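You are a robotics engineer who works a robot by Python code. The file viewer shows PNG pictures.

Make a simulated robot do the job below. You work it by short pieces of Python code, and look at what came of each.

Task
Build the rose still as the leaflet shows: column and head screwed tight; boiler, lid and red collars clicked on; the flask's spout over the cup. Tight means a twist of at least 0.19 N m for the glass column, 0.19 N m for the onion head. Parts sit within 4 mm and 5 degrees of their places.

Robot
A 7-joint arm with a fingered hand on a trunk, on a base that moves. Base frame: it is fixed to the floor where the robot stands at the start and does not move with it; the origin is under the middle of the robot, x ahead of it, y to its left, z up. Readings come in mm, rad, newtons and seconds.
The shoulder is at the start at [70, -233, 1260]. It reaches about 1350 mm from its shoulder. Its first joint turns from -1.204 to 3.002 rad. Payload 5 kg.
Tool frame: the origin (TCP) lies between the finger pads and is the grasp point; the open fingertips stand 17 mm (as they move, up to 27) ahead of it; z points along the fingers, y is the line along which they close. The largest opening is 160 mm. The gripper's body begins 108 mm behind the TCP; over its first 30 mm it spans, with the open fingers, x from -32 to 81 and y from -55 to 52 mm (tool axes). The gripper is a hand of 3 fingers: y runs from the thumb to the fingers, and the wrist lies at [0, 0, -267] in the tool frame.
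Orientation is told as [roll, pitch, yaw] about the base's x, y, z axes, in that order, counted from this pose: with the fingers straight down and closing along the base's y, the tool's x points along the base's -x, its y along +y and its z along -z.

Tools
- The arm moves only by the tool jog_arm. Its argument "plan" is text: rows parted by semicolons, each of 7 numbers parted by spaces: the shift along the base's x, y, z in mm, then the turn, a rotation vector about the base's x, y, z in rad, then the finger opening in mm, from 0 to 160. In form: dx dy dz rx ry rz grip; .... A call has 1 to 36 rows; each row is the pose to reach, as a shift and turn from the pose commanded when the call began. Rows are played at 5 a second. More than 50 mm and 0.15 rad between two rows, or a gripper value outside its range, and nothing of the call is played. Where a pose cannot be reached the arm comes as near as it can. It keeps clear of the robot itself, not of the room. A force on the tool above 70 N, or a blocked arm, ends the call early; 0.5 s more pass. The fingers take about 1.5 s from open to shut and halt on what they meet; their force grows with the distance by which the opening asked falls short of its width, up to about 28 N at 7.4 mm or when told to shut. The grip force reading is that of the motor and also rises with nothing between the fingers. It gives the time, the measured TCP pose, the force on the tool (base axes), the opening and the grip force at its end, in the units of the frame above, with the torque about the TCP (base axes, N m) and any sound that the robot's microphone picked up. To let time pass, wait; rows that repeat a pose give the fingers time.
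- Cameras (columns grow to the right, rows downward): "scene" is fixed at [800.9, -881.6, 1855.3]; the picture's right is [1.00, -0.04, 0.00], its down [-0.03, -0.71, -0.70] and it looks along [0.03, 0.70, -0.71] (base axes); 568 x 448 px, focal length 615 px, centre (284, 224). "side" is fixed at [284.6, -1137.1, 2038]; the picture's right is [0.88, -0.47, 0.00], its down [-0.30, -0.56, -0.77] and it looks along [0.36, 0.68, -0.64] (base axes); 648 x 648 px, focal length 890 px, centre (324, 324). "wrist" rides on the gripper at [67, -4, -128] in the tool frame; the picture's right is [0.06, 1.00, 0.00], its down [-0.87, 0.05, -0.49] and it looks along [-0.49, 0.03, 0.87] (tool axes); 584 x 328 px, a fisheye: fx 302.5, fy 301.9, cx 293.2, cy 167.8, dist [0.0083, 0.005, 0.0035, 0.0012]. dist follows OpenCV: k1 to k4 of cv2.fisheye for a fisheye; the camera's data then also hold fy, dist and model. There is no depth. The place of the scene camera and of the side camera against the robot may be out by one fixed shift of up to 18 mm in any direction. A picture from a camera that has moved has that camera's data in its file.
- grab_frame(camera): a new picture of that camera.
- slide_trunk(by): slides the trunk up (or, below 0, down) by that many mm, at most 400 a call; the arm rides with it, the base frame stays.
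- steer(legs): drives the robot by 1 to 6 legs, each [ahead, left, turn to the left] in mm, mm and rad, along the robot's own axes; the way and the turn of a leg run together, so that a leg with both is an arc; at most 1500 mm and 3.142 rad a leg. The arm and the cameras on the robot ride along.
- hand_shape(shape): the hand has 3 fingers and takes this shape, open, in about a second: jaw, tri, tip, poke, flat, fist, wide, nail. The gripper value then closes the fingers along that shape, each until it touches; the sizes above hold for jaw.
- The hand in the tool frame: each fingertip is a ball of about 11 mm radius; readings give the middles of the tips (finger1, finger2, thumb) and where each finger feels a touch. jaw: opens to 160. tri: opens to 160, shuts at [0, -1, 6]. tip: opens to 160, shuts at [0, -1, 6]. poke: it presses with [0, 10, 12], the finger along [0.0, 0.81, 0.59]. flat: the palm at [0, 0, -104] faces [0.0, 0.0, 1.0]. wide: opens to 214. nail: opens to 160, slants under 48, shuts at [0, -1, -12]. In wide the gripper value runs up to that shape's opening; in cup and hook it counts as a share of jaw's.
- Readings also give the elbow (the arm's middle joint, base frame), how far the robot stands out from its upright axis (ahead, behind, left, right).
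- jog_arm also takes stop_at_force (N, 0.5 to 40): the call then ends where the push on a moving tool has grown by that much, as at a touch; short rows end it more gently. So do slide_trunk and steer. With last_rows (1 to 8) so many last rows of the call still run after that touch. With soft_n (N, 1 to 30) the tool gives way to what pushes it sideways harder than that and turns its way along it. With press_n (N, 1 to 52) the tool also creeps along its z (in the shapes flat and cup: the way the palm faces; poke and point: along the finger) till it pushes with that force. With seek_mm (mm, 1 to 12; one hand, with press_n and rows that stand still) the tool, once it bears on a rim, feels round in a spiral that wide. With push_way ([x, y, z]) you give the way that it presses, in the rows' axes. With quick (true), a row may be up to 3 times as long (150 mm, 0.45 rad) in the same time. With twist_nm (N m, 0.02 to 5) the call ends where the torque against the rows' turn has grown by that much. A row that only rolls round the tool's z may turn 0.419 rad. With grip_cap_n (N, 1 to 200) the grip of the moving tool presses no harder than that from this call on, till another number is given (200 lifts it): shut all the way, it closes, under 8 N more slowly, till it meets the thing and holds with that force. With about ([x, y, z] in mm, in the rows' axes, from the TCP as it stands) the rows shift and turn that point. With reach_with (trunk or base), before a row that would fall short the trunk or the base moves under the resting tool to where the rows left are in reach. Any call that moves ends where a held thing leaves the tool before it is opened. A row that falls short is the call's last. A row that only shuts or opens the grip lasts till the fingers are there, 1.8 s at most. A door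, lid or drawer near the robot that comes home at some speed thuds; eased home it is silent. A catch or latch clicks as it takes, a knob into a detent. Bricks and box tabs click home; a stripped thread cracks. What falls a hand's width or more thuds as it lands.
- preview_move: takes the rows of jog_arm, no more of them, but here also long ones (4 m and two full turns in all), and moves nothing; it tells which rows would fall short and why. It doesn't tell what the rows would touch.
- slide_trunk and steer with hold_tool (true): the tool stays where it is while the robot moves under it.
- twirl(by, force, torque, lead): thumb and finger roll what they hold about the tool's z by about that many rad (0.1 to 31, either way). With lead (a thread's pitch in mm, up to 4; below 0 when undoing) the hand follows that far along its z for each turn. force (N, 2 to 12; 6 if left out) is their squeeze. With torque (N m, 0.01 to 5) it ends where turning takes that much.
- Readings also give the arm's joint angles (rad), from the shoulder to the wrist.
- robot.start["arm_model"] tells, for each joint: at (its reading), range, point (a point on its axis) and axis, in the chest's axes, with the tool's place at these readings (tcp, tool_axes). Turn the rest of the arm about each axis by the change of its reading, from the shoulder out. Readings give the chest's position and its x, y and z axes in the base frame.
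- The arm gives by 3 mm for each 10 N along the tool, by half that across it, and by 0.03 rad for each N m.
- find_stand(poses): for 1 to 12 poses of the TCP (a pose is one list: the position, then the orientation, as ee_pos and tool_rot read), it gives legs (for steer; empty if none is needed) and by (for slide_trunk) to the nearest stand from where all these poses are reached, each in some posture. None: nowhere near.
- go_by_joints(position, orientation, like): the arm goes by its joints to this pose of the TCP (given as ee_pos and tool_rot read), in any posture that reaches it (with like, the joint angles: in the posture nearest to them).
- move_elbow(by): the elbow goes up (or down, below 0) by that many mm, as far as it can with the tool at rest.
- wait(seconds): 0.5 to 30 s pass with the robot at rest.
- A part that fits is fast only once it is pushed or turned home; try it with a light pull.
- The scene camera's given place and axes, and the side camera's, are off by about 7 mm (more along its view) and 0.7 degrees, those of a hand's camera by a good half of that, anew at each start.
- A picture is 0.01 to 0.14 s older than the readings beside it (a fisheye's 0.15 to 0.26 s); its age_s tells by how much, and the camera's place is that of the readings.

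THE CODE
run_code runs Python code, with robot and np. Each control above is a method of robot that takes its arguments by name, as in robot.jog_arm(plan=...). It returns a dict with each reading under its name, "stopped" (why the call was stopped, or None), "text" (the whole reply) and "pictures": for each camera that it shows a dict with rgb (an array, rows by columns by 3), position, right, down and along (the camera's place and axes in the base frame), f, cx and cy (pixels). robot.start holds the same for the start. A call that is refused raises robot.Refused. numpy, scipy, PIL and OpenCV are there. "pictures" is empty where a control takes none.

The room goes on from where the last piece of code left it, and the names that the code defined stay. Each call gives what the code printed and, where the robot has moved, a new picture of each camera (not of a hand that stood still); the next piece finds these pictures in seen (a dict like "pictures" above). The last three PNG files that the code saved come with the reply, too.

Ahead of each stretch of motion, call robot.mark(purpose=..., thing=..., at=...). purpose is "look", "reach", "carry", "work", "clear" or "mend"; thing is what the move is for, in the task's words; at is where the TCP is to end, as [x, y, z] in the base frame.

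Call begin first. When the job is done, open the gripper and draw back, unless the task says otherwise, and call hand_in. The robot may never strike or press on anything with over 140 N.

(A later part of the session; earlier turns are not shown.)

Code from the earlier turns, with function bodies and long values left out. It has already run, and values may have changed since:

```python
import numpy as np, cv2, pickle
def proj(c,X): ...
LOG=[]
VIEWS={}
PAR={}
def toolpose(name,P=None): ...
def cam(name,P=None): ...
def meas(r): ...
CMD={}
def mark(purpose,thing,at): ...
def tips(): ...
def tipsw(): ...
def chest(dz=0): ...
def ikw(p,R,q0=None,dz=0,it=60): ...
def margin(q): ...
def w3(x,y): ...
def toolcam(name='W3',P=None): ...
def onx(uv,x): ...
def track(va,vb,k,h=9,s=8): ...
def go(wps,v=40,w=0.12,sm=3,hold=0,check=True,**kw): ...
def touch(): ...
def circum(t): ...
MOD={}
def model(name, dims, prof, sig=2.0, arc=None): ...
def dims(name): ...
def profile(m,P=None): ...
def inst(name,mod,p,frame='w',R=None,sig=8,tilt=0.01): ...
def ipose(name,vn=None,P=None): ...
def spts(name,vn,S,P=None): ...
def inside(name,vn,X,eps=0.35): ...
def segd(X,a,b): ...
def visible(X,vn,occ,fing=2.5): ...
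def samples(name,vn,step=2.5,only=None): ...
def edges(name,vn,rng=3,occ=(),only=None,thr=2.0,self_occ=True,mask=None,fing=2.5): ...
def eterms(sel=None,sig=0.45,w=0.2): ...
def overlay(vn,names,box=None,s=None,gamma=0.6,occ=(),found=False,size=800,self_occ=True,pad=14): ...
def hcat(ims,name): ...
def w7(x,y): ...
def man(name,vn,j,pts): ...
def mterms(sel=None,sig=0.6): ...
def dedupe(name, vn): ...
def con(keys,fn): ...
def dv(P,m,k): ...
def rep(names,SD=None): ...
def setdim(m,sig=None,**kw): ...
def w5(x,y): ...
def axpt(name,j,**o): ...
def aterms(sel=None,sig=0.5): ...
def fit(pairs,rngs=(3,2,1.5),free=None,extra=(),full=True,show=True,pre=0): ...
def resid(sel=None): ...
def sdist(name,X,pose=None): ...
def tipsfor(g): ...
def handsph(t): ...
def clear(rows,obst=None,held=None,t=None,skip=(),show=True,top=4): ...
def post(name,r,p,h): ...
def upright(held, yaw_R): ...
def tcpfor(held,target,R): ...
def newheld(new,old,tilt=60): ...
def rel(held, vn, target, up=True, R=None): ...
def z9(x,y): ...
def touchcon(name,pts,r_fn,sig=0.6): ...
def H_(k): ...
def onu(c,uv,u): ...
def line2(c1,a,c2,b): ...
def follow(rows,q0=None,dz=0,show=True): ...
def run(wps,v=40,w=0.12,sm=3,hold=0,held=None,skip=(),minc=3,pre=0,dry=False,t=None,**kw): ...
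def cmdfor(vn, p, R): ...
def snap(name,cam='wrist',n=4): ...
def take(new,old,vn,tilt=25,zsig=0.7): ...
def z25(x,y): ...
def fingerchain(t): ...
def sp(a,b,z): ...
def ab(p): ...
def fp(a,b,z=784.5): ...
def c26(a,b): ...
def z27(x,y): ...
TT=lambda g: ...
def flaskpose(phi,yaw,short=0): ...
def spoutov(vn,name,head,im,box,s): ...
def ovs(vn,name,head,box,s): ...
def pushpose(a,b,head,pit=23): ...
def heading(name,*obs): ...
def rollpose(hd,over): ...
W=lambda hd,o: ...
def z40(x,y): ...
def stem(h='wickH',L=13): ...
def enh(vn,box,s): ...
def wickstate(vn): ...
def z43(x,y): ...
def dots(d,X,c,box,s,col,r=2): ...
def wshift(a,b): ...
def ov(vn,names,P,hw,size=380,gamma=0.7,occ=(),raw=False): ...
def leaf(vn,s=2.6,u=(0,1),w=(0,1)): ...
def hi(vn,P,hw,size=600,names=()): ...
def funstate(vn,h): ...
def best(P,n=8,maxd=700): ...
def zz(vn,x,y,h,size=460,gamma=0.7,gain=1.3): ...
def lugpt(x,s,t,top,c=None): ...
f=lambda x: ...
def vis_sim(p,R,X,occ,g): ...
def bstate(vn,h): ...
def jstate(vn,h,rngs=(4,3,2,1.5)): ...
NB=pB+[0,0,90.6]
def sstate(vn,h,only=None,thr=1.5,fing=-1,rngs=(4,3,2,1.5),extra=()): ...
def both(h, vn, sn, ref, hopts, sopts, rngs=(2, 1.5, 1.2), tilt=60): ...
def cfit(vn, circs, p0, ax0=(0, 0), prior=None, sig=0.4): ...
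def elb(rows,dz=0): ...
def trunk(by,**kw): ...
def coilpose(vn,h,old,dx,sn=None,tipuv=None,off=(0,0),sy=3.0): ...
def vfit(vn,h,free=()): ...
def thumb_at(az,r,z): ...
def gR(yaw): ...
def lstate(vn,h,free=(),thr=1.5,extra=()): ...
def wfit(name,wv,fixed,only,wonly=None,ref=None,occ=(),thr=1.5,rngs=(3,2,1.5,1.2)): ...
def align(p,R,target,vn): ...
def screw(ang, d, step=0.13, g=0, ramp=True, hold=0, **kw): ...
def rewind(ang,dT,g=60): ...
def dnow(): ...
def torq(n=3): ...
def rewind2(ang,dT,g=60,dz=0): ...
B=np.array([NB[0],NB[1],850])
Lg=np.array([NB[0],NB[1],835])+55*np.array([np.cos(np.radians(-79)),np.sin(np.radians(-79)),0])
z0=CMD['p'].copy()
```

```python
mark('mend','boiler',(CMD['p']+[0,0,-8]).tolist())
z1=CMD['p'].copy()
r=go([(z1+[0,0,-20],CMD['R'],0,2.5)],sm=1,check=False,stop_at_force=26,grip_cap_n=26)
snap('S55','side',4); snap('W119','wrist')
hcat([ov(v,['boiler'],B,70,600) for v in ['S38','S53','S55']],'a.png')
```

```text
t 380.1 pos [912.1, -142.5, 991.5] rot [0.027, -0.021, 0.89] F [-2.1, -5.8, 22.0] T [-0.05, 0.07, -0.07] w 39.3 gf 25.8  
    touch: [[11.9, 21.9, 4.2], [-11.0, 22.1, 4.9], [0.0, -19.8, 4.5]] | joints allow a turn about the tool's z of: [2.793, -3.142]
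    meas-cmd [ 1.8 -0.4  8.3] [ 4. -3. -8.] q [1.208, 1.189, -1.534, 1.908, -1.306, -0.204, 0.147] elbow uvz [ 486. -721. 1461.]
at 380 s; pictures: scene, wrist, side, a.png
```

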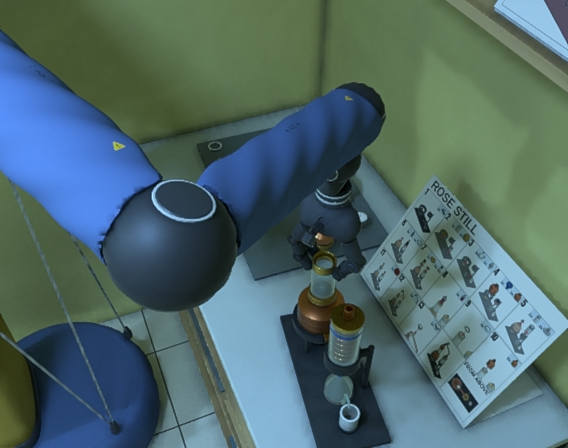

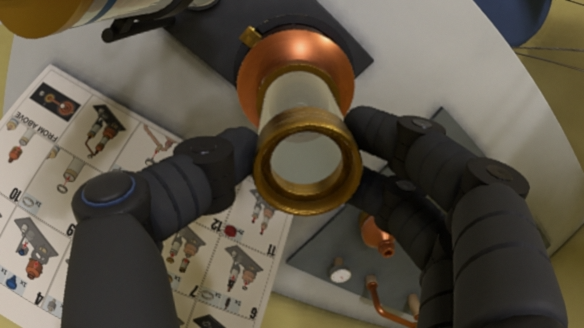

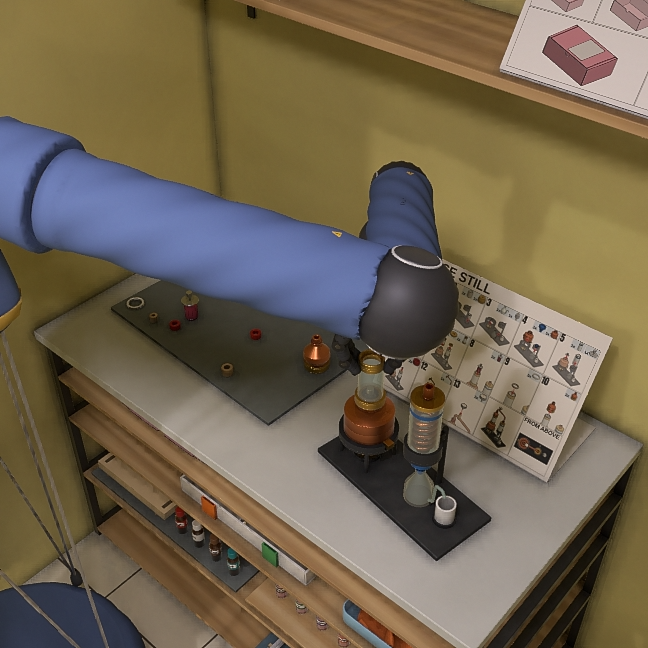

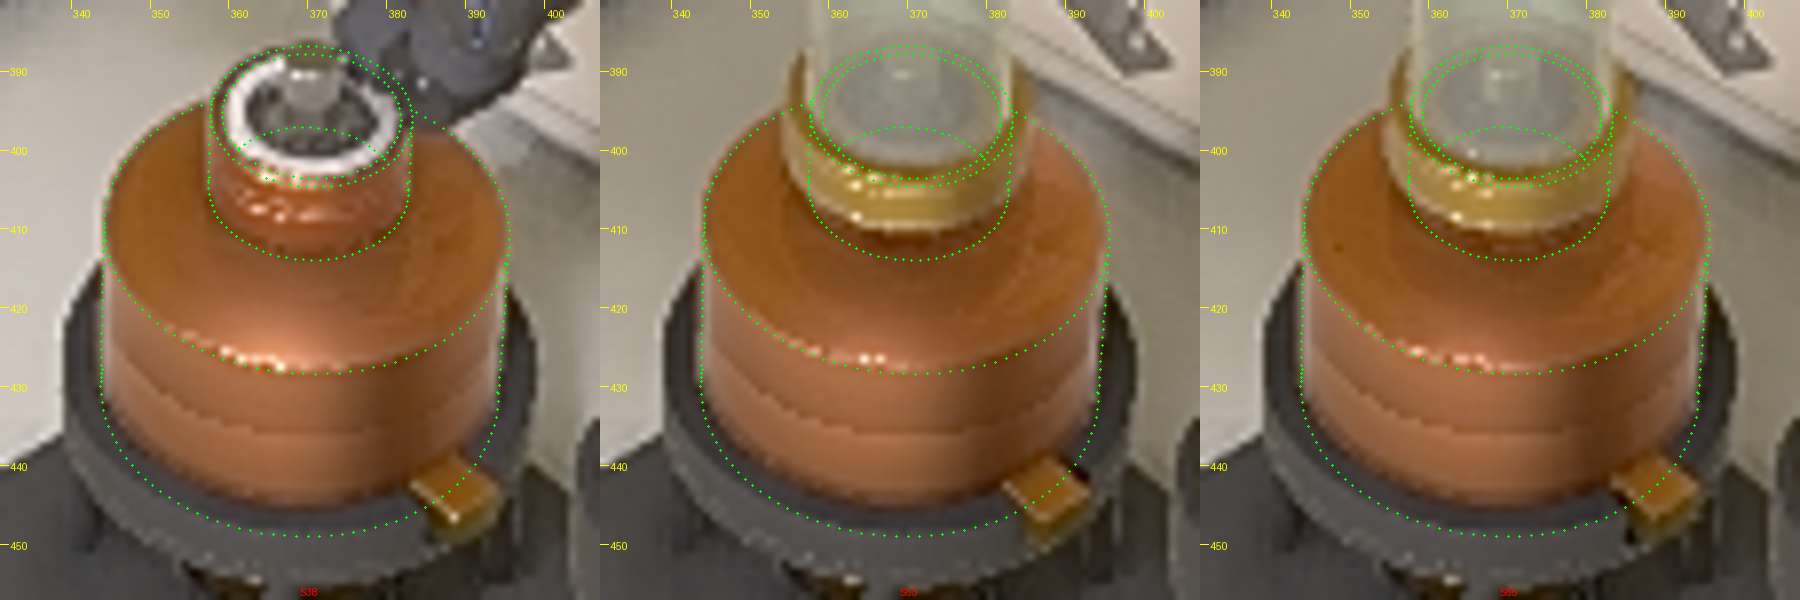

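```python
d_=dict(zip(MOD['tripod']['names'],PAR['d:tripod'])); print({k:round(float(v),1) for k,v in d_.items()},PAR['i:tripod'],np.round(eval(MOD['tripod']['prof'],{},d_),1).tolist(), PAR['i:boiler'])
print(CMD['p'])
print([ (k,np.round(toolpose(k)[0],1).tolist()) for k in ['W59','W60','W61','W62','W63','W64','W65','W66','W67','W68','W69','W70'] if k in VIEWS])
```

```text
{'r': 56.7, 'ri': 48.4, 'rl': 32.0, 'h': 17.9, 'd': 12.8} [ 909.8 -141.1  833.4   -0.     0. ] [[32.0, -17.9], [56.7, -17.9], [56.7, 0.0], [48.4, 0.0], [48.4, -12.8], [32.0, -12.8], [32.0, -17.9]] [ 910.4 -140.8  822.1    0.     0. ]
[ 912.1 -142.5  991.5]
[('W59', [938.1, -279.8, 939.5]), ('W60', [934.6, -279.9, 928.3]), ('W61', [936.8, -281.0, 927.1]), ('W62', [936.4, -280.8, 926.6]), ('W63', [936.2, -280.2, 927.6]), ('W64', [936.8, -279.6, 927.8]), ('W65', [936.9, -279.7, 927.7]), ('W66', [868.4, 423.6, 880.1]), ('W67', [869.3, 419.6, 849.2]), ('W68', [909.9, -140.9, 928.9]), ('W69', [909.3, -143.9, 909.3]), ('W70', [909.3, -143.8, 909.9])]
at 380 s; pictures: none, as the robot has not moved
```

```python
CMD['p']=z1+[0,0,-20]; print(CMD['p'])
r=go([(CMD['p']+[0,0,28],CMD['R'],0,5)],sm=1,check=False,hold=3)
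snap('S56','side',4); snap('C51','scene',4); snap('W120','wrist')
def bstate(wv,fixed,z,name,colname):
    inst(name,'boiler',[NB[0],NB[1],z],tilt=30)
    fit([(name,wv,dict(thr=1.5,only=[2],occ=[colname],fing=1))]+[(name,v,dict(thr=1.5,only=[1,2],occ=['tripod',colname])) for v in fixed]+[('tripod',wv,dict(thr=1.0,only=[1,2],occ=[name,colname]))],rngs=(3,2,1.5,1.2),full=False,free=['i:'+name,'v:'+wv],show=False)
    p,R=ipose(name,wv); print('boiler',(p-PAR['i:boiler'][:3]).round(2).tolist(),(R[:2,2]*1000).round(1)); resid(lambda a,b:a==name); return p,R
tp,tR=toolpose('W120')
inst('colW10','column',[NB[0],NB[1],tp[2]-92.5],tilt=30)
p,R=wfit('colW10','W120',['S56','C51'],[1,2,3,4,5,6],ref=[('tripod','W120',dict(thr=1.0,only=[1,2],occ=['boiler','colW10','jar']))]); print(p-NB, 'boiler base by column',p-R[:,2]*80.5-PAR['i:boiler'][:3])
pb,Rb=bstate('W120',['S56','C51'],p[2]-80.5,'bt2','colW10')
hcat([ov(v,['bt2','tripod'],B,70,620) for v in ['S56','C51','W120']],'a.png')
```

```text
[ 910.3 -142.1  983.2]
t 381.9 pos [911.3, -143.0, 1011.7] rot [0.028, -0.017, 0.892] F [0.5, 0.4, -7.1] T [0.01, -0.04, 0.03] w 38.9 gf 26.1  
    mean force: [-0.2, 0.11, -6.09] | touch: [[11.8, 21.9, 4.7], [-10.9, 23.1, 5.5], [-0.1, -20.2, 4.0]] | joints allow a turn about the tool's z of: [2.793, -3.142]
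    meas-cmd [ 1.  -0.9  0.5] [-2.  3.  2.] q [1.248, 1.201, -1.545, 1.936, -1.332, -0.187, 0.168] elbow uvz [ 484. -724. 1472.]
colW10 base [910.04, -140.7, 919.36] tilt [-3.  10.2] in hand [1.56, -0.63, 92.21] v [-0.   1.3  0.8  0.8 -0.1 -0. ]
colW10/W120 n273/368 0.47; colW10/S56 n127/170 0.44; colW10/C51 n114/155 0.37; tripod/W120 n50/99 0.43; 
[-0.3  0.1  6.6] boiler base by column [-0.1 -0.7 16.7]
boiler [-1.06, -1.41, 18.4] [14.6 20.1]
bt2/W120 n76/76 0.31; bt2/S56 n85/99 0.37; bt2/C51 n65/89 0.32;
at 382 s; pictures: scene, wrist, side, a.png
```

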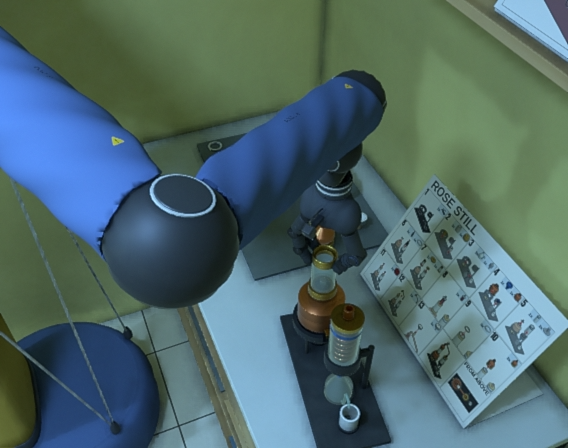

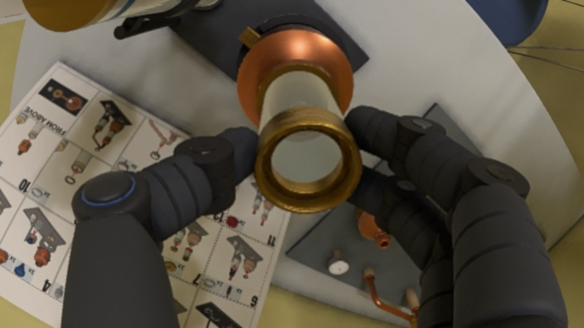

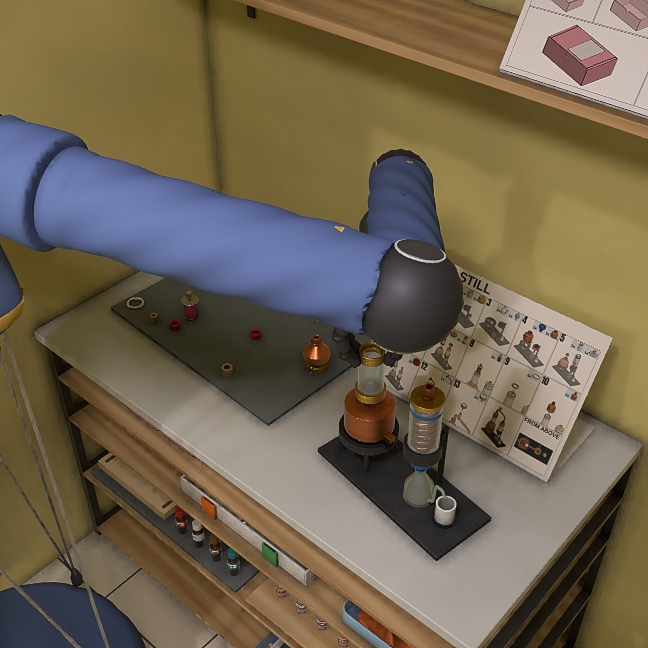

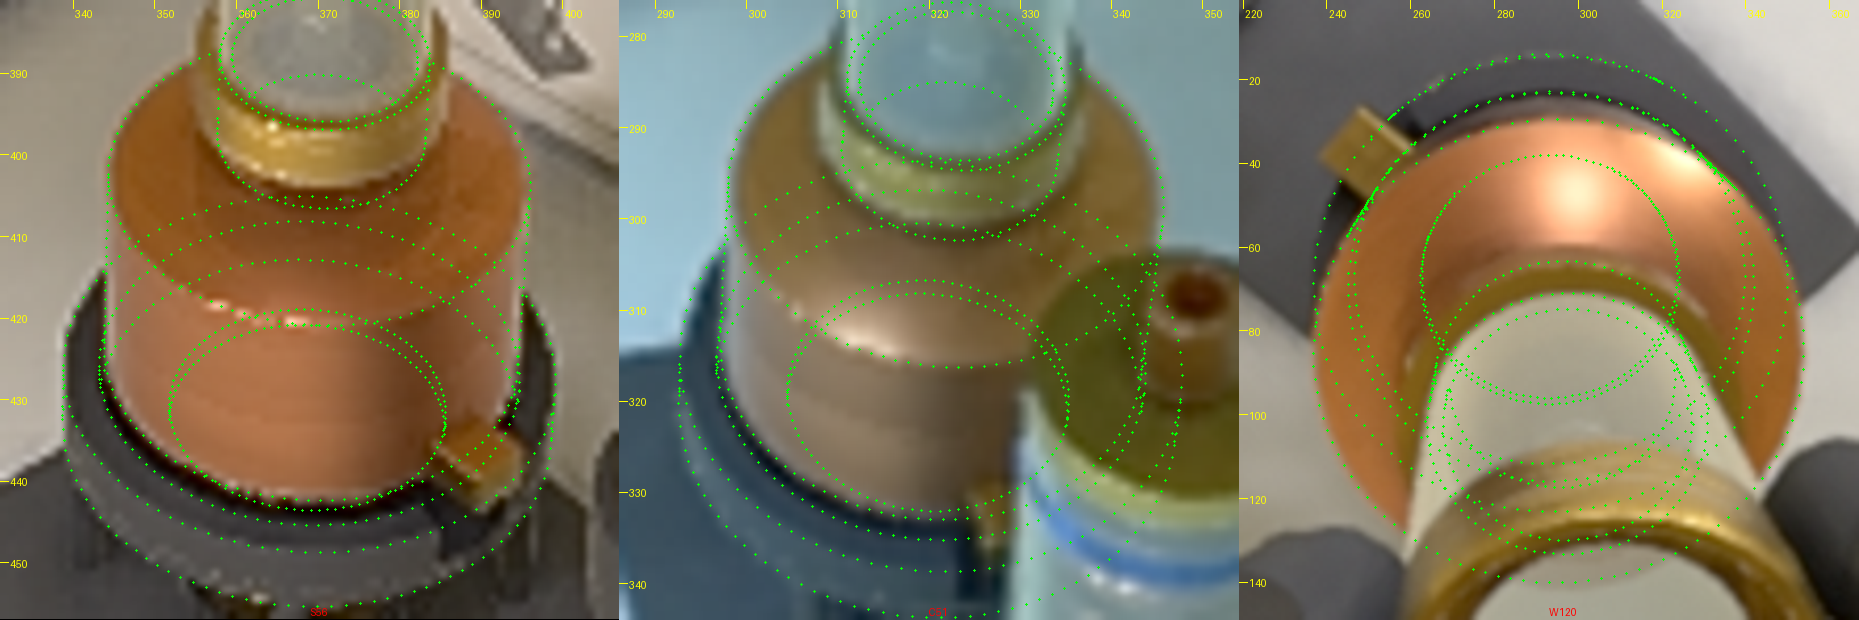

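```python
pbase=p-R[:,2]*80.5
c,cR=align(pbase,R,PAR['i:boiler'][:3]+[-0.2,-0.2,0],'W120'); print(c,CMD['p'])
r=go([(c+[0,0,13],cR,0,2),(c+[0,0,-7],cR,0,3)],sm=1,check=False,stop_at_force=9)
print(CMD['p'])
snap('S57','side',4)
hcat([ov(v,['boiler'],B,70,600) for v in ['S38','S57']],'a.png')
```

```text
[ 910.7 -143.4  994.4] [ 910.3 -142.1 1011.2]
t 383.6 pos [911.8, -143.4, 1002.4] rot [0.035, -0.022, 0.891] F [-0.5, -0.1, -6.3] T [-0.02, 0.0, -0.03] w 38.9 gf 25.3 STOP: stopped in row 6: the force on the tool changed by as much as was asked; the commanded pose now lies on the row's line, as far along as the tool got
    touch: [[12.5, 21.3, 4.7], [-10.2, 22.8, 5.3], [-0.8, -20.1, 3.5]] | joints allow a turn about the tool's z of: [2.793, -3.142] | stopped in row 6: the force on the tool changed by as much as was asked; the commanded pose now lies on the row's line, as far along as the tool got
    meas-cmd [ 1.1 -0.  15. ] [-4.  3.  1.] q [1.234, 1.203, -1.543, 1.927, -1.314, -0.187, 0.154] elbow uvz [ 476. -727. 1471.]
[ 911.8 -143.4 1002.4]
at 384 s; pictures: scene, wrist, side, a.png
```

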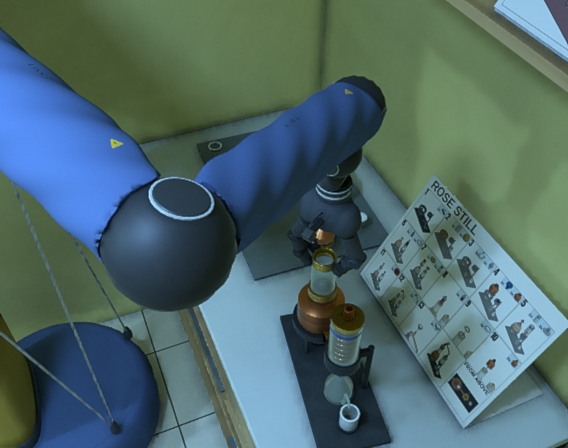

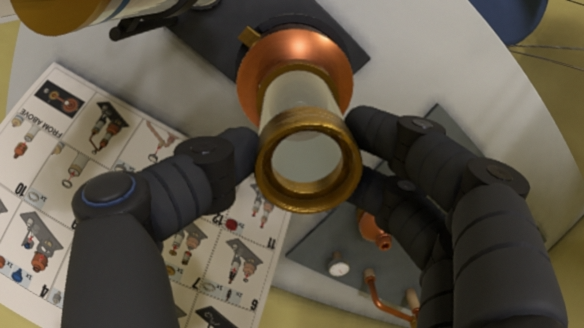

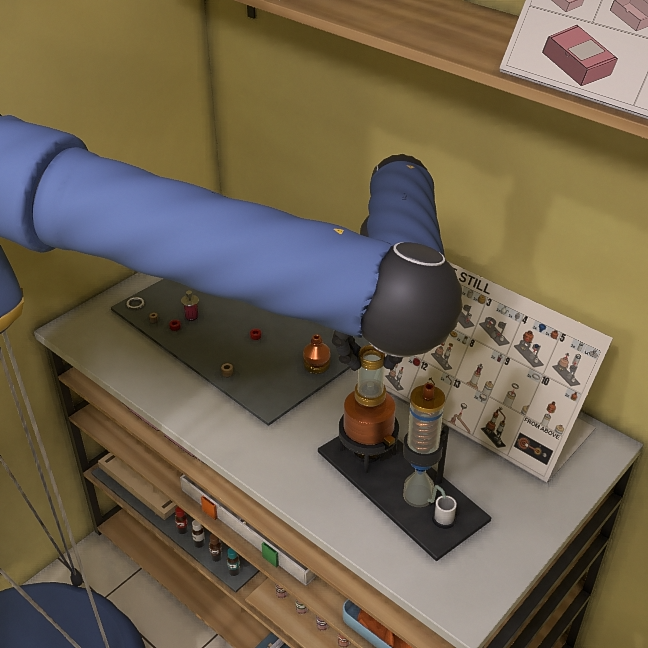

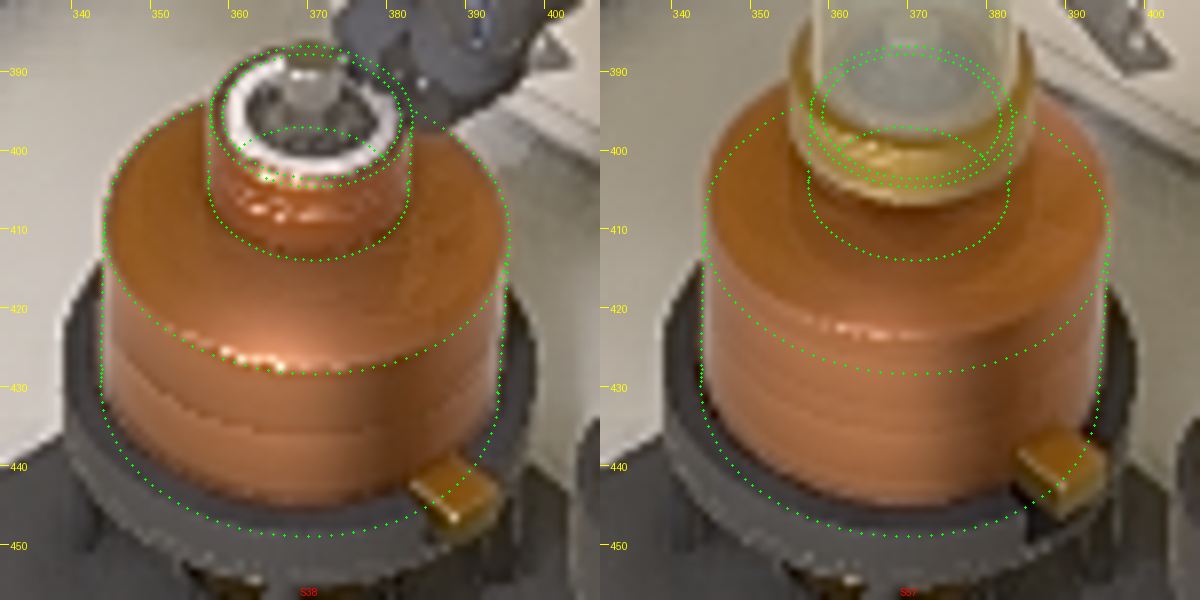

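```python
dT=np.array([0.3,1.6,0])
r=screw(0.036,dnow(),step=0.04)
c=CMD['p'].copy(); cR=CMD['R'].copy()
r=go([(c+[0,0,-15],cR,0,2.5)],sm=1,check=False,stop_at_force=9)
print(CMD['p'])
snap('S58','side',4)
hcat([ov(v,['boiler'],B,70,600) for v in ['S38','S58']],'a.png')
```

```text
t 384.7 pos [910.4, -142.7, 1003.6] rot [0.037, -0.023, 0.862] F [-0.4, 0.1, -5.8] T [-0.04, -0.02, 0.03] w 38.9 gf 25.8  
    touch: [[11.7, 21.7, 5.3], [-11.2, 23.1, 5.4], [-0.1, -19.9, 3.9]] | joints allow a turn about the tool's z of: [2.793, -3.142]
    meas-cmd [-1.4  0.8  1.2] [2. 1. 7.] q [1.232, 1.204, -1.539, 1.927, -1.314, -0.187, 0.183] elbow uvz [ 476. -727. 1471.]
t 386.7 pos [913.1, -143.9, 993.5] rot [0.037, -0.023, 0.862] F [0.0, 0.4, -3.9] T [0.05, -0.01, 0.0] w 38.9 gf 25.9 STOP: stopped in row 6: the force on the tool changed by as much as was asked; the commanded pose now lies on the row's line, as far along as the tool got
    touch: [[12.5, 23.1, 4.7], [-11.3, 22.6, 4.6], [0.2, -19.7, 3.7]] | joints allow a turn about the tool's z of: [2.793, -3.142] | stopped in row 6: the force on the tool changed by as much as was asked; the commanded pose now lies on the row's line, as far along as the tool got
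    meas-cmd [ 1.3 -0.4  6.1] [2. 1. 7.] q [1.216, 1.199, -1.539, 1.915, -1.3, -0.194, 0.173] elbow uvz [ 479. -723. 1465.]
[ 913.1 -143.9  993.5]
at 387 s; pictures: scene, wrist, side, a.png
```

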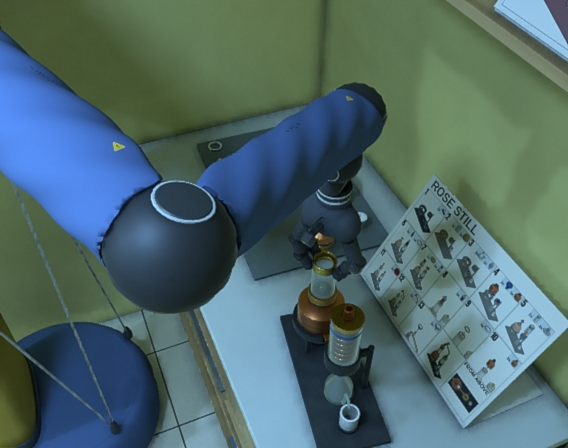

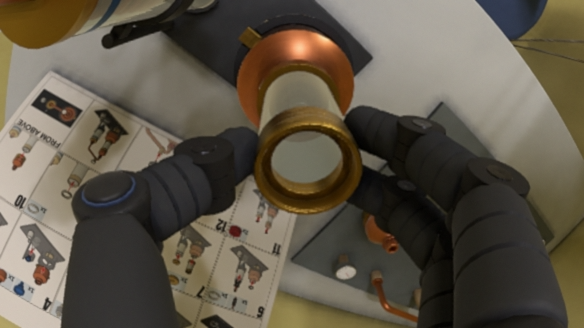

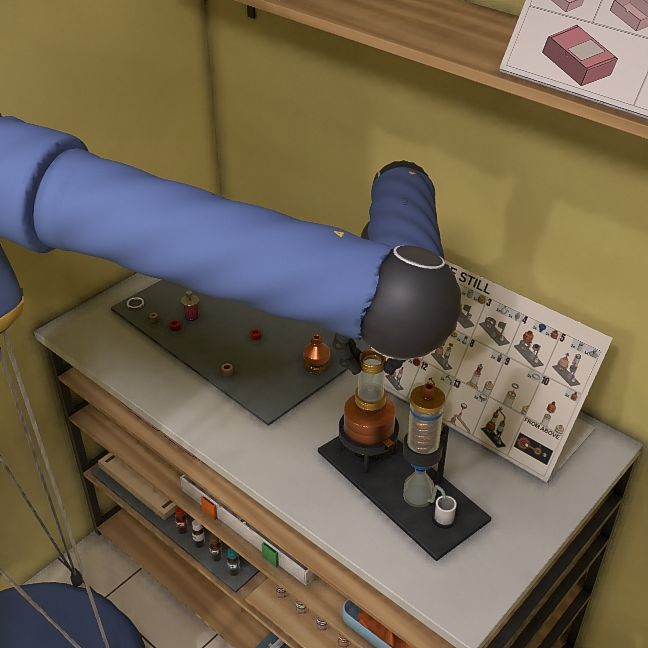

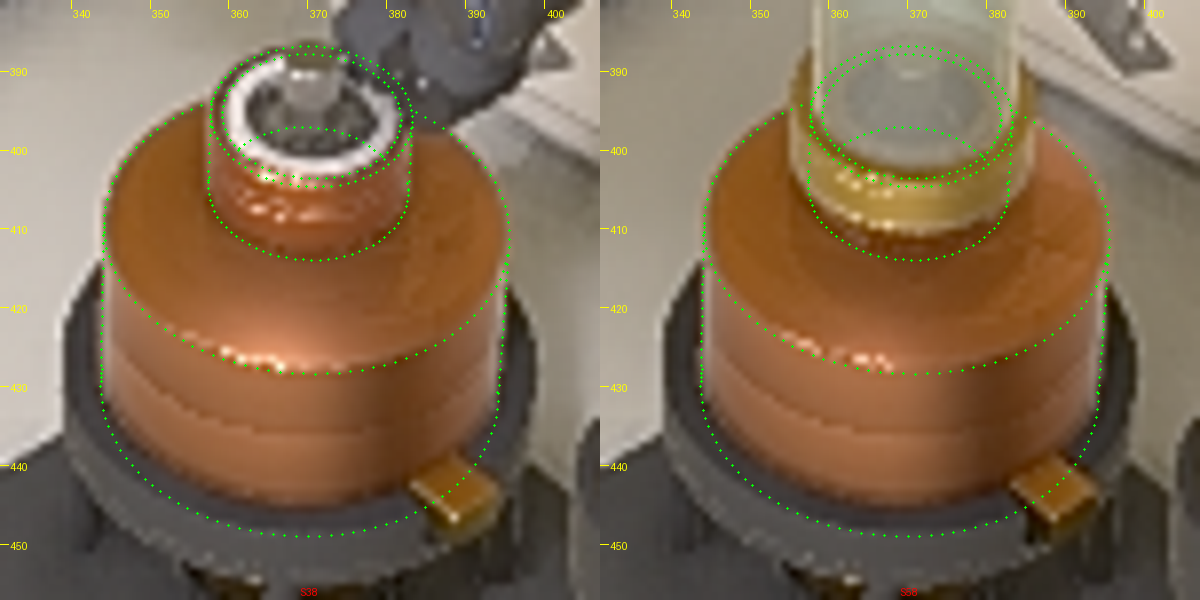

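```python
c=CMD['p'].copy(); cR=CMD['R'].copy()
r=go([(c+[-0.2,-0.4,-14],cR,0,2.)],sm=1,check=False,stop_at_force=20)
print(CMD['p'])
```

```text
t 388.6 pos [913.4, -143.5, 993.2] rot [0.039, -0.023, 0.861] F [-1.3, 0.5, 1.6] T [-0.01, 0.02, -0.01] w 39.0 gf 26.3 STOP: stopped in row 7: the force on the tool changed by as much as was asked; the commanded pose now lies on the row's line, as far along as the tool got
    touch: [[12.3, 21.8, 5.2], [-10.3, 22.8, 4.5], [0.3, -19.8, 4.4]] | joints allow a turn about the tool's z of: [2.793, -3.142] | stopped in row 7: the force on the tool changed by as much as was asked; the commanded pose now lies on the row's line, as far along as the tool got
    meas-cmd [ 0.5  0.8 13.7] [ 1.  2. -1.] q [1.213, 1.199, -1.536, 1.913, -1.3, -0.194, 0.169] elbow uvz [ 482. -725. 1465.]
[ 913.4 -143.5  993.2]
at 389 s; pictures: scene, wrist, side
```

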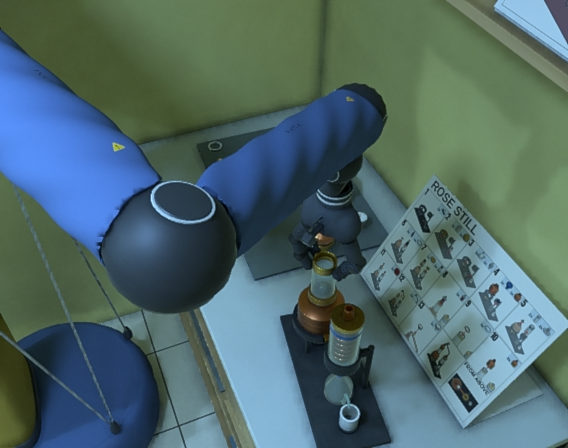

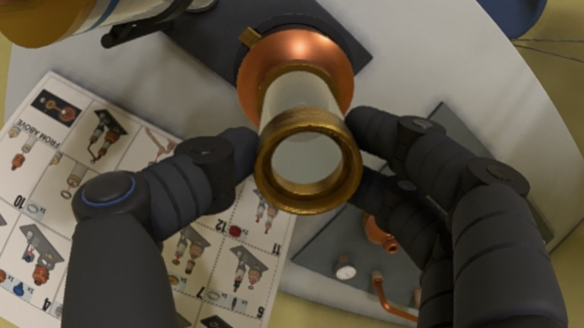

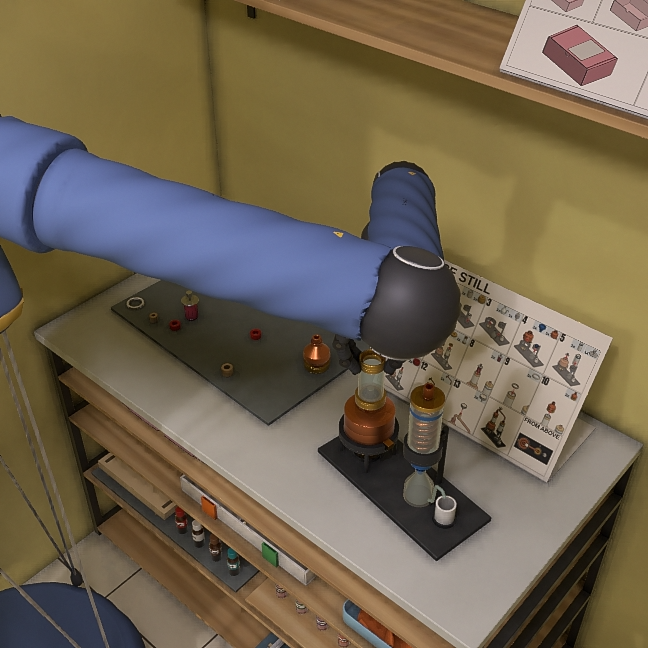

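```python
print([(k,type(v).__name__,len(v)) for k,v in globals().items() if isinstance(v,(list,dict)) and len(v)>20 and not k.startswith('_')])
snap('S59','side',6); snap('C52','scene',6); snap('W121','wrist')
for v in ['S38','S45','S52','S55','S58','S59','C37','C42','C49','C52']:
    inst('bt','boiler',PAR['i:boiler'][:3],tilt=0.01)
    fit([('bt',v,dict(thr=1.5,only=[1,2],occ=['tripod','jar','lid']))],rngs=(2,1.5,1.2),full=False,free=['i:bt'],show=False)
    q=PAR['i:bt'][:3]; print(v,np.round(proj(cam(v),q+[0,0,54]),2).tolist(),end=' | ')
inst('colW11','column',[NB[0],NB[1],902.6],tilt=30)
p,R=wfit('colW11','W121',['S59','C52'],[1,2,3,4,5,6],ref=[('tripod','W121',dict(thr=1.0,only=[1,2],occ=['boiler','colW11','jar']))]); print(p-NB)
print([ (k,np.round(toolpose(k)[0],1).tolist(),np.round(VIEWS[k].get('cmd',[np.zeros(3)])[0],1).tolist()) for k in ['W68','W69','W70']])
```

```text
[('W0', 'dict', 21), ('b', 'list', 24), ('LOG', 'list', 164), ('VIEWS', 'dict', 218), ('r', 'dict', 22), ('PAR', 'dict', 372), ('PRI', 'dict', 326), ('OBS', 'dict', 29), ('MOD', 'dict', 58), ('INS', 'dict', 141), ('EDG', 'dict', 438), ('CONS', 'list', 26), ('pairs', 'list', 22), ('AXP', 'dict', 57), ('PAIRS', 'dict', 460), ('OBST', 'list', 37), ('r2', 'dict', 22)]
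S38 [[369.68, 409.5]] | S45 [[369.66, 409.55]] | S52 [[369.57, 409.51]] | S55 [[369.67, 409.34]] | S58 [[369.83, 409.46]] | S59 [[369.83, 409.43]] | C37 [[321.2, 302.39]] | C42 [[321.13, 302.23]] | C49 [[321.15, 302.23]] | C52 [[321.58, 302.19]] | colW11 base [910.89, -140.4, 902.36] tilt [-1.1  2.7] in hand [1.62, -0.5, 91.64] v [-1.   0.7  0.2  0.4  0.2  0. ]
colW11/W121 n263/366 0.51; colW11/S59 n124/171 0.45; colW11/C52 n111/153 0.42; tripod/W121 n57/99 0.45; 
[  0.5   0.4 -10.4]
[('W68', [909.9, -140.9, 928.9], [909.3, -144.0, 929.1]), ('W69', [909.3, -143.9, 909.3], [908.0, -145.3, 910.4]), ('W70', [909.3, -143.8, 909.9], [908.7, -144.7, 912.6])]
at 389 s; pictures: none, as the robot has not moved
```

```python
print(type(LOG[0]), (LOG[0].keys() if isinstance(LOG[0],dict) else [type(x) for x in LOG[0]]))
def ltxt(e):
    if isinstance(e,dict): return e
    for x in e:
        if isinstance(x,dict): return x
idx=[i for i,e in enumerate(LOG) if 'heard' in str(e)]
print(idx)
for i in idx[:3]:
    for j in range(i-3,i+3): print(j,str(LOG[j])[:420].replace('\n',' | '))
    print('--')
```

```text
<class 'dict'> dict_keys(['stopped', 'text', 'clock', 'ee_pos', 'tool_rot', 'contact_force', 'torque', 'gripper_width', 'gripper_force', 'shape', 'fingertips', 'joint angles', 'elbow', 'trunk travel left (down, up)', 'robot x, y, heading', 'stands out', 'chest position', 'chest axes', 'arm_model'])
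[84, 134, 142]
81 {'stopped': None, 'text': "clock: 181.7\nee_pos: [868.8, 419.6, 850.3]\ntool_rot: [0.031, 0.003, 0.367]\ncontact_force: [2.1, 0.4, 0.5]\ntorque: [0.0, 0.0, -0.02]\ngripper_width: 51.6\ngripper_force: 0.0\nshape: tip\nfingertips: [[14.7, 35.7, 7.6], [-14.3, 36.0, 6.1], [-0.1, -37.6, 4.9]]\njoint angles: [1.471, 0.185, -1.941, 1.442, -1.145, -0.044, 1.25]\nelbow: [859.6, 18.4, 1379.3]\njoints allow a turn about the too
82 {'stopped': None, 'text': "clock: 183.0\nee_pos: [868.8, 419.7, 850.0]\ntool_rot: [0.031, 0.003, 0.367]\ncontact_force: [-0.8, 1.0, 0.3]\nmean force: [-0.08, 0.19, 0.27]\ntorque: [0.02, 0.03, -0.04]\ngripper_width: 37.2\ngripper_force: 24.3\nshape: tip\nfingertips: [[15.3, 29.2, 6.1], [-15.4, 29.5, 6.8], [-0.1, -29.3, 4.6]]\ntouch: [[11.7, 22.1, 5.8], [-11.8, 22.6, 6.5], [0.2, -19.4, 4.3]]\njoint angles: [1.471, 0.18
83 {'stopped': None, 'text': "clock: 188.5\nee_pos: [908.9, -141.9, 930.0]\ntool_rot: [0.036, -0.008, -0.007]\ncontact_force: [0.4, 0.2, -3.9]\nmean force: [0.22, -0.09, -4.25]\ntorque: [-0.03, 0.01, 0.02]\ngripper_width: 37.3\ngripper_force: 23.9\nshape: tip\nfingertips: [[15.3, 29.2, 6.1], [-15.4, 29.5, 6.8], [-0.1, -29.3, 4.6]]\ntouch: [[11.4, 21.9, 6.2], [-10.8, 22.4, 6.9], [0.0, -20.3, 4.2]]\njoint angles: [1.632, 
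84 {'stopped': "stopped in row 11: the force on the tool changed by as much as was asked; the commanded pose now lies on the row's line, as far along as the tool got", 'text': "clock: 191.3\nee_pos: [908.0, -145.3, 910.4]\ntool_rot: [0.042, -0.022, -0.02]\ncontact_force: [5.4, 4.9, -3.6]\ntorque: [-0.02, -0.04, -0.05]\ngripper_width: 37.3\ngripper_force: 24.4\nshape: tip\nfingertips: [[15.3, 29.2, 6.1], [-15.6, 30.5, 6.
85 {'stopped': None, 'text': "clock: 192.2\nee_pos: [908.1, -145.2, 910.7]\ntool_rot: [0.039, -0.021, -0.021]\ncontact_force: [4.0, 3.6, -6.4]\nmean force: [4.29, 4.09, -6.16]\ntorque: [-0.04, 0.0, -0.05]\ngripper_width: 37.3\ngripper_force: 24.4\nshape: tip\nfingertips: [[15.3, 29.2, 6.1], [-14.9, 29.1, 5.9], [-0.1, -29.3, 4.6]]\ntouch: [[11.8, 22.3, 6.2], [-11.0, 23.1, 6.6], [-0.1, -20.3, 3.7]]\njoint angles: [1.597, 
86 {'stopped': None, 'text': "clock: 193.6\nee_pos: [910.6, -143.0, 911.1]\ntool_rot: [0.042, -0.02, -0.019]\ncontact_force: [-0.2, -1.0, 0.6]\ntorque: [0.01, 0.02, 0.0]\ngripper_width: 58.4\ngripper_force: 0.1\nshape: tip\nfingertips: [[14.9, 39.9, 7.1], [-15.3, 40.3, 5.1], [0.3, -40.9, 3.6]]\njoint angles: [1.597, 1.194, -2.005, 1.972, -1.141, -0.154, 1.115]\nelbow: [720.2, -503.3, 1440.6]\njoints allow a turn about t
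--
131 {'stopped': None, 'text': "clock: 303.8\nee_pos: [935.9, -278.5, 1065.6]\ntool_rot: [0.021, -0.001, 0.068]\ncontact_force: [-0.5, 0.5, -0.6]\nmean force: [0.0, 0.04, -0.42]\ntorque: [0.02, 0.03, 0.02]\ngripper_width: 48.1\ngripper_force: 14.0\nshape: tip\nfingertips: [[14.8, 35.0, 6.4], [-14.9, 34.3, 6.0], [-0.3, -36.4, 4.7]]\ntouch: [[10.7, 28.3, 6.7], [-12.1, 25.5, 5.9], [1.2, -26.8, 4.7]]\njoint angles: [1.684, 1.
132 {'stopped': None, 'text': "clock: 306.2\nee_pos: [936.0, -279.8, 1028.6]\ntool_rot: [0.021, -0.001, 0.068]\ncontact_force: [1.1, 0.6, -1.0]\ntorque: [0.0, 0.01, 0.0]\ngripper_width: 48.1\ngripper_force: 13.9\nshape: tip\nfingertips: [[14.8, 35.0, 6.4], [-14.9, 34.3, 6.0], [-0.3, -36.4, 4.7]]\ntouch: [[10.0, 27.8, 6.1], [-11.8, 25.6, 6.7], [1.6, -27.8, 5.1]]\njoint angles: [1.658, 1.356, -2.016, 1.859, -1.204, -0.075,
133 {'stopped': "stopped in row 9: the force on the tool changed by as much as was asked; the commanded pose now lies on the row's line, as far along as the tool got", 'text': "clock: 308.5\nee_pos: [935.6, -279.9, 1019.0]\ntool_rot: [0.021, -0.001, 0.068]\ncontact_force: [0.8, 0.0, 2.1]\ntorque: [-0.03, -0.02, 0.0]\ngripper_width: 49.0\ngripper_force: 14.0\nshape: tip\nfingertips: [[14.2, 33.3, 6.5], [-14.9, 34.3, 6.0],
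134 {'stopped': "stopped in row 5: the force on the tool changed by as much as was asked; the commanded pose now lies on the row's line, as far along as the tool got", 'text': "clock: 310.4\nee_pos: [936.4, -279.9, 1015.8]\ntool_rot: [0.027, -0.011, 0.073]\ncontact_force: [0.4, 0.6, 4.6]\ntorque: [0.1, 0.03, 0.01]\ngripper_width: 49.1\ngripper_force: 20.6\nshape: tip\nfingertips: [[15.0, 35.5, 6.0], [-14.9, 34.3, 6.0], [
135 {'stopped': None, 'text': "clock: 311.5\nee_pos: [934.9, -279.8, 1018.0]\ntool_rot: [0.025, -0.014, 0.073]\ncontact_force: [-1.0, 0.8, -3.7]\nmean force: [0.19, 0.15, -3.39]\ntorque: [0.0, 0.01, -0.01]\ngripper_width: 48.8\ngripper_force: 19.7\nshape: tip\nfingertips: [[15.0, 35.5, 6.0], [-14.9, 34.3, 6.0], [0.2, -34.8, 3.0]]\ntouch: [[10.2, 27.2, 6.8], [-11.8, 26.8, 6.2], [1.4, -27.5, 3.9]]\njoint angles: [1.63, 1.3
136 {'stopped': None, 'text': "clock: 312.4\nee_pos: [936.0, -278.9, 1017.4]\ntool_rot: [0.024, -0.016, 0.072]\ncontact_force: [0.3, -1.1, 3.7]\nmean force: [0.23, -1.23, 3.27]\ntorque: [0.03, 0.01, 0.0]\ngripper_width: 48.5\ngripper_force: 20.3\nshape: tip\nfingertips: [[15.0, 35.5, 6.0], [-14.9, 34.3, 6.0], [-0.3, -35.9, 4.5]]\ntouch: [[11.3, 28.0, 5.8], [-11.5, 26.9, 5.8], [1.0, -26.9, 4.1]]\njoint angles: [1.627, 1.3
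--
139 {'stopped': None, 'text': "clock: 321.5\nee_pos: [752.3, 307.6, 857.9]\ntool_rot: [0.023, -0.002, 2.001]\ncontact_force: [-0.4, 0.5, 0.4]\ntorque: [-0.01, 0.03, -0.02]\ngripper_width: 55.6\ngripper_force: 0.1\nshape: tip\nfingertips: [[15.1, 37.8, 6.3], [-14.4, 38.7, 7.2], [0.0, -40.1, 5.6]]\njoint angles: [1.379, 0.295, -2.042, 1.728, -1.079, -0.243, -0.234]\nelbow: [864.3, -45.1, 1426.1]\njoints allow a turn about 
140 {'stopped': None, 'text': "clock: 323.1\nee_pos: [752.2, 307.5, 857.6]\ntool_rot: [0.024, -0.001, 2.0]\ncontact_force: [0.6, 0.7, 0.8]\nmean force: [0.2, -0.09, 0.01]\ntorque: [0.0, -0.01, -0.01]\ngripper_width: 37.1\ngripper_force: 20.1\nshape: tip\nfingertips: [[15.4, 30.0, 5.8], [-15.0, 28.5, 6.3], [-0.3, -30.5, 4.0]]\ntouch: [[12.1, 21.3, 6.6], [-9.1, 22.3, 5.8], [-0.2, -20.6, 5.3]]\njoint angles: [1.379, 0.293, 
141 {'stopped': None, 'text': "clock: 329.0\nee_pos: [908.2, -140.3, 1016.7]\ntool_rot: [0.027, 0.001, -2.409]\ncontact_force: [-0.7, -0.2, -1.5]\nmean force: [0.21, 0.07, -1.71]\ntorque: [-0.01, 0.03, 0.02]\ngripper_width: 37.2\ngripper_force: 19.8\nshape: tip\nfingertips: [[15.1, 27.7, 6.2], [-15.0, 28.5, 6.3], [-0.3, -30.5, 4.0]]\ntouch: [[11.6, 20.8, 6.6], [-11.4, 21.5, 4.8], [-1.1, -21.1, 4.4]]\njoint angles: [1.737
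142 {'stopped': "stopped in row 7: the force on the tool changed by as much as was asked; the commanded pose now lies on the row's line, as far along as the tool got", 'text': "clock: 331.0\nee_pos: [907.7, -140.0, 1006.3]\ntool_rot: [0.024, -0.016, -2.412]\ncontact_force: [-1.3, -0.9, 1.0]\ntorque: [-0.03, 0.01, -0.02]\ngripper_width: 37.2\ngripper_force: 19.3\nshape: tip\nfingertips: [[15.1, 27.7, 6.2], [-15.0, 28.5, 6
143 {'stopped': None, 'text': "clock: 334.0\nee_pos: [910.5, -138.7, 1003.3]\ntool_rot: [0.024, -0.021, 2.329]\ncontact_force: [-1.9, 0.0, 1.1]\nmean force: [-0.78, 1.22, 1.45]\ntorque: [-0.02, 0.03, 0.02]\ngripper_width: 37.2\ngripper_force: 19.6\nshape: tip\nfingertips: [[15.1, 27.7, 6.2], [-15.0, 28.5, 6.3], [-0.3, -30.5, 4.0]]\ntouch: [[11.9, 21.2, 4.9], [-11.3, 22.5, 5.6], [-0.7, -20.7, 4.6]]\njoint angles: [1.588, 
144 {'stopped': None, 'text': "clock: 341.5\nee_pos: [908.8, -141.1, 1002.5]\ntool_rot: [0.023, -0.017, -1.577]\ncontact_force: [-1.9, 0.3, 0.5]\ntorque: [-0.02, -0.03, 0.02]\ngripper_width: 37.2\ngripper_force: 20.1\nshape: tip\nfingertips: [[15.1, 27.7, 6.2], [-15.0, 28.5, 6.3], [0.2, -30.0, 3.8]]\ntouch: [[11.8, 20.2, 4.6], [-10.9, 21.2, 5.5], [-1.2, -21.1, 5.3]]\njoint angles: [1.292, 1.18, -1.623, 1.953, -1.326, -0.
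--
at 389 s; pictures: none, as the robot has not moved
```

```python
c=CMD['p']+[-0.5,-0.3,0]; cR=CMD['R'].copy()
r=go([(c+[0,0,20],cR,0,7),(c+[0,0,48],cR,0,14)],sm=1,check=False)
r=go([(c+[0,0,20],cR,0,12)],sm=2,check=False,hold=2)
snap('S60','side',4); snap('C53','scene',4); snap('W122','wrist')
tp,tR=toolpose('W122')
inst('colW12','column',[NB[0],NB[1],tp[2]-92],tilt=30)
p,R=wfit('colW12','W122',['S60','C53'],[1,2,3,4,5,6],ref=[('tripod','W122',dict(thr=1.0,only=[1,2],occ=['boiler','colW12','jar']))]); print(p-NB, 'boiler base by column',p-R[:,2]*80.5-PAR['i:boiler'][:3])
hcat([ov(v,['tripod'],B,70,620) for v in ['S56','S60','W122']],'a.png')
```

```text
t 390.0 pos [912.6, -145.1, 1041.3] rot [0.035, -0.023, 0.862] F [1.6, 0.3, -5.7] T [0.0, -0.03, -0.01] w 38.4 gf 25.9  
    touch: [[11.9, 21.6, 5.0], [-11.3, 23.5, 5.5], [-0.1, -19.9, 4.4]] | joints allow a turn about the tool's z of: [2.793, -3.142]
    meas-cmd [-0.3 -1.3  0.1] [-3. -3.  1.] q [1.306, 1.222, -1.553, 1.96, -1.36, -0.147, 0.209] elbow uvz [ 477. -730. 1487.]
t 391.3 pos [911.7, -144.3, 1011.3] rot [0.036, -0.023, 0.862] F [0.3, 0.3, -5.7] T [0.04, -0.01, 0.01] w 38.4 gf 25.8  
    mean force: [-0.05, -0.23, -5.76] | touch: [[11.5, 22.5, 6.1], [-10.3, 23.0, 4.5], [0.5, -20.0, 3.8]] | joints allow a turn about the tool's z of: [2.793, -3.142]
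    meas-cmd [-1.2 -0.5 -1.9] [-2. -2.  1.] q [1.265, 1.21, -1.564, 1.937, -1.319, -0.175, 0.19] elbow uvz [ 479. -729. 1474.]
colW12 base [909.97, -141.54, 920.1] tilt [3.7 7.6] in hand [1.94, -0.7, 92.34] v [-0.3  0.5  1.4 -0.6  0.1  0. ]
colW12/W122 n258/366 0.49; colW12/S60 n126/170 0.37; colW12/C53 n108/155 0.32; tripod/W122 n52/99 0.48; 
[-0.4 -0.7  7.4] boiler base by column [-0.7 -1.4 17.5]
at 392 s; pictures: scene, wrist, side, a.png
```

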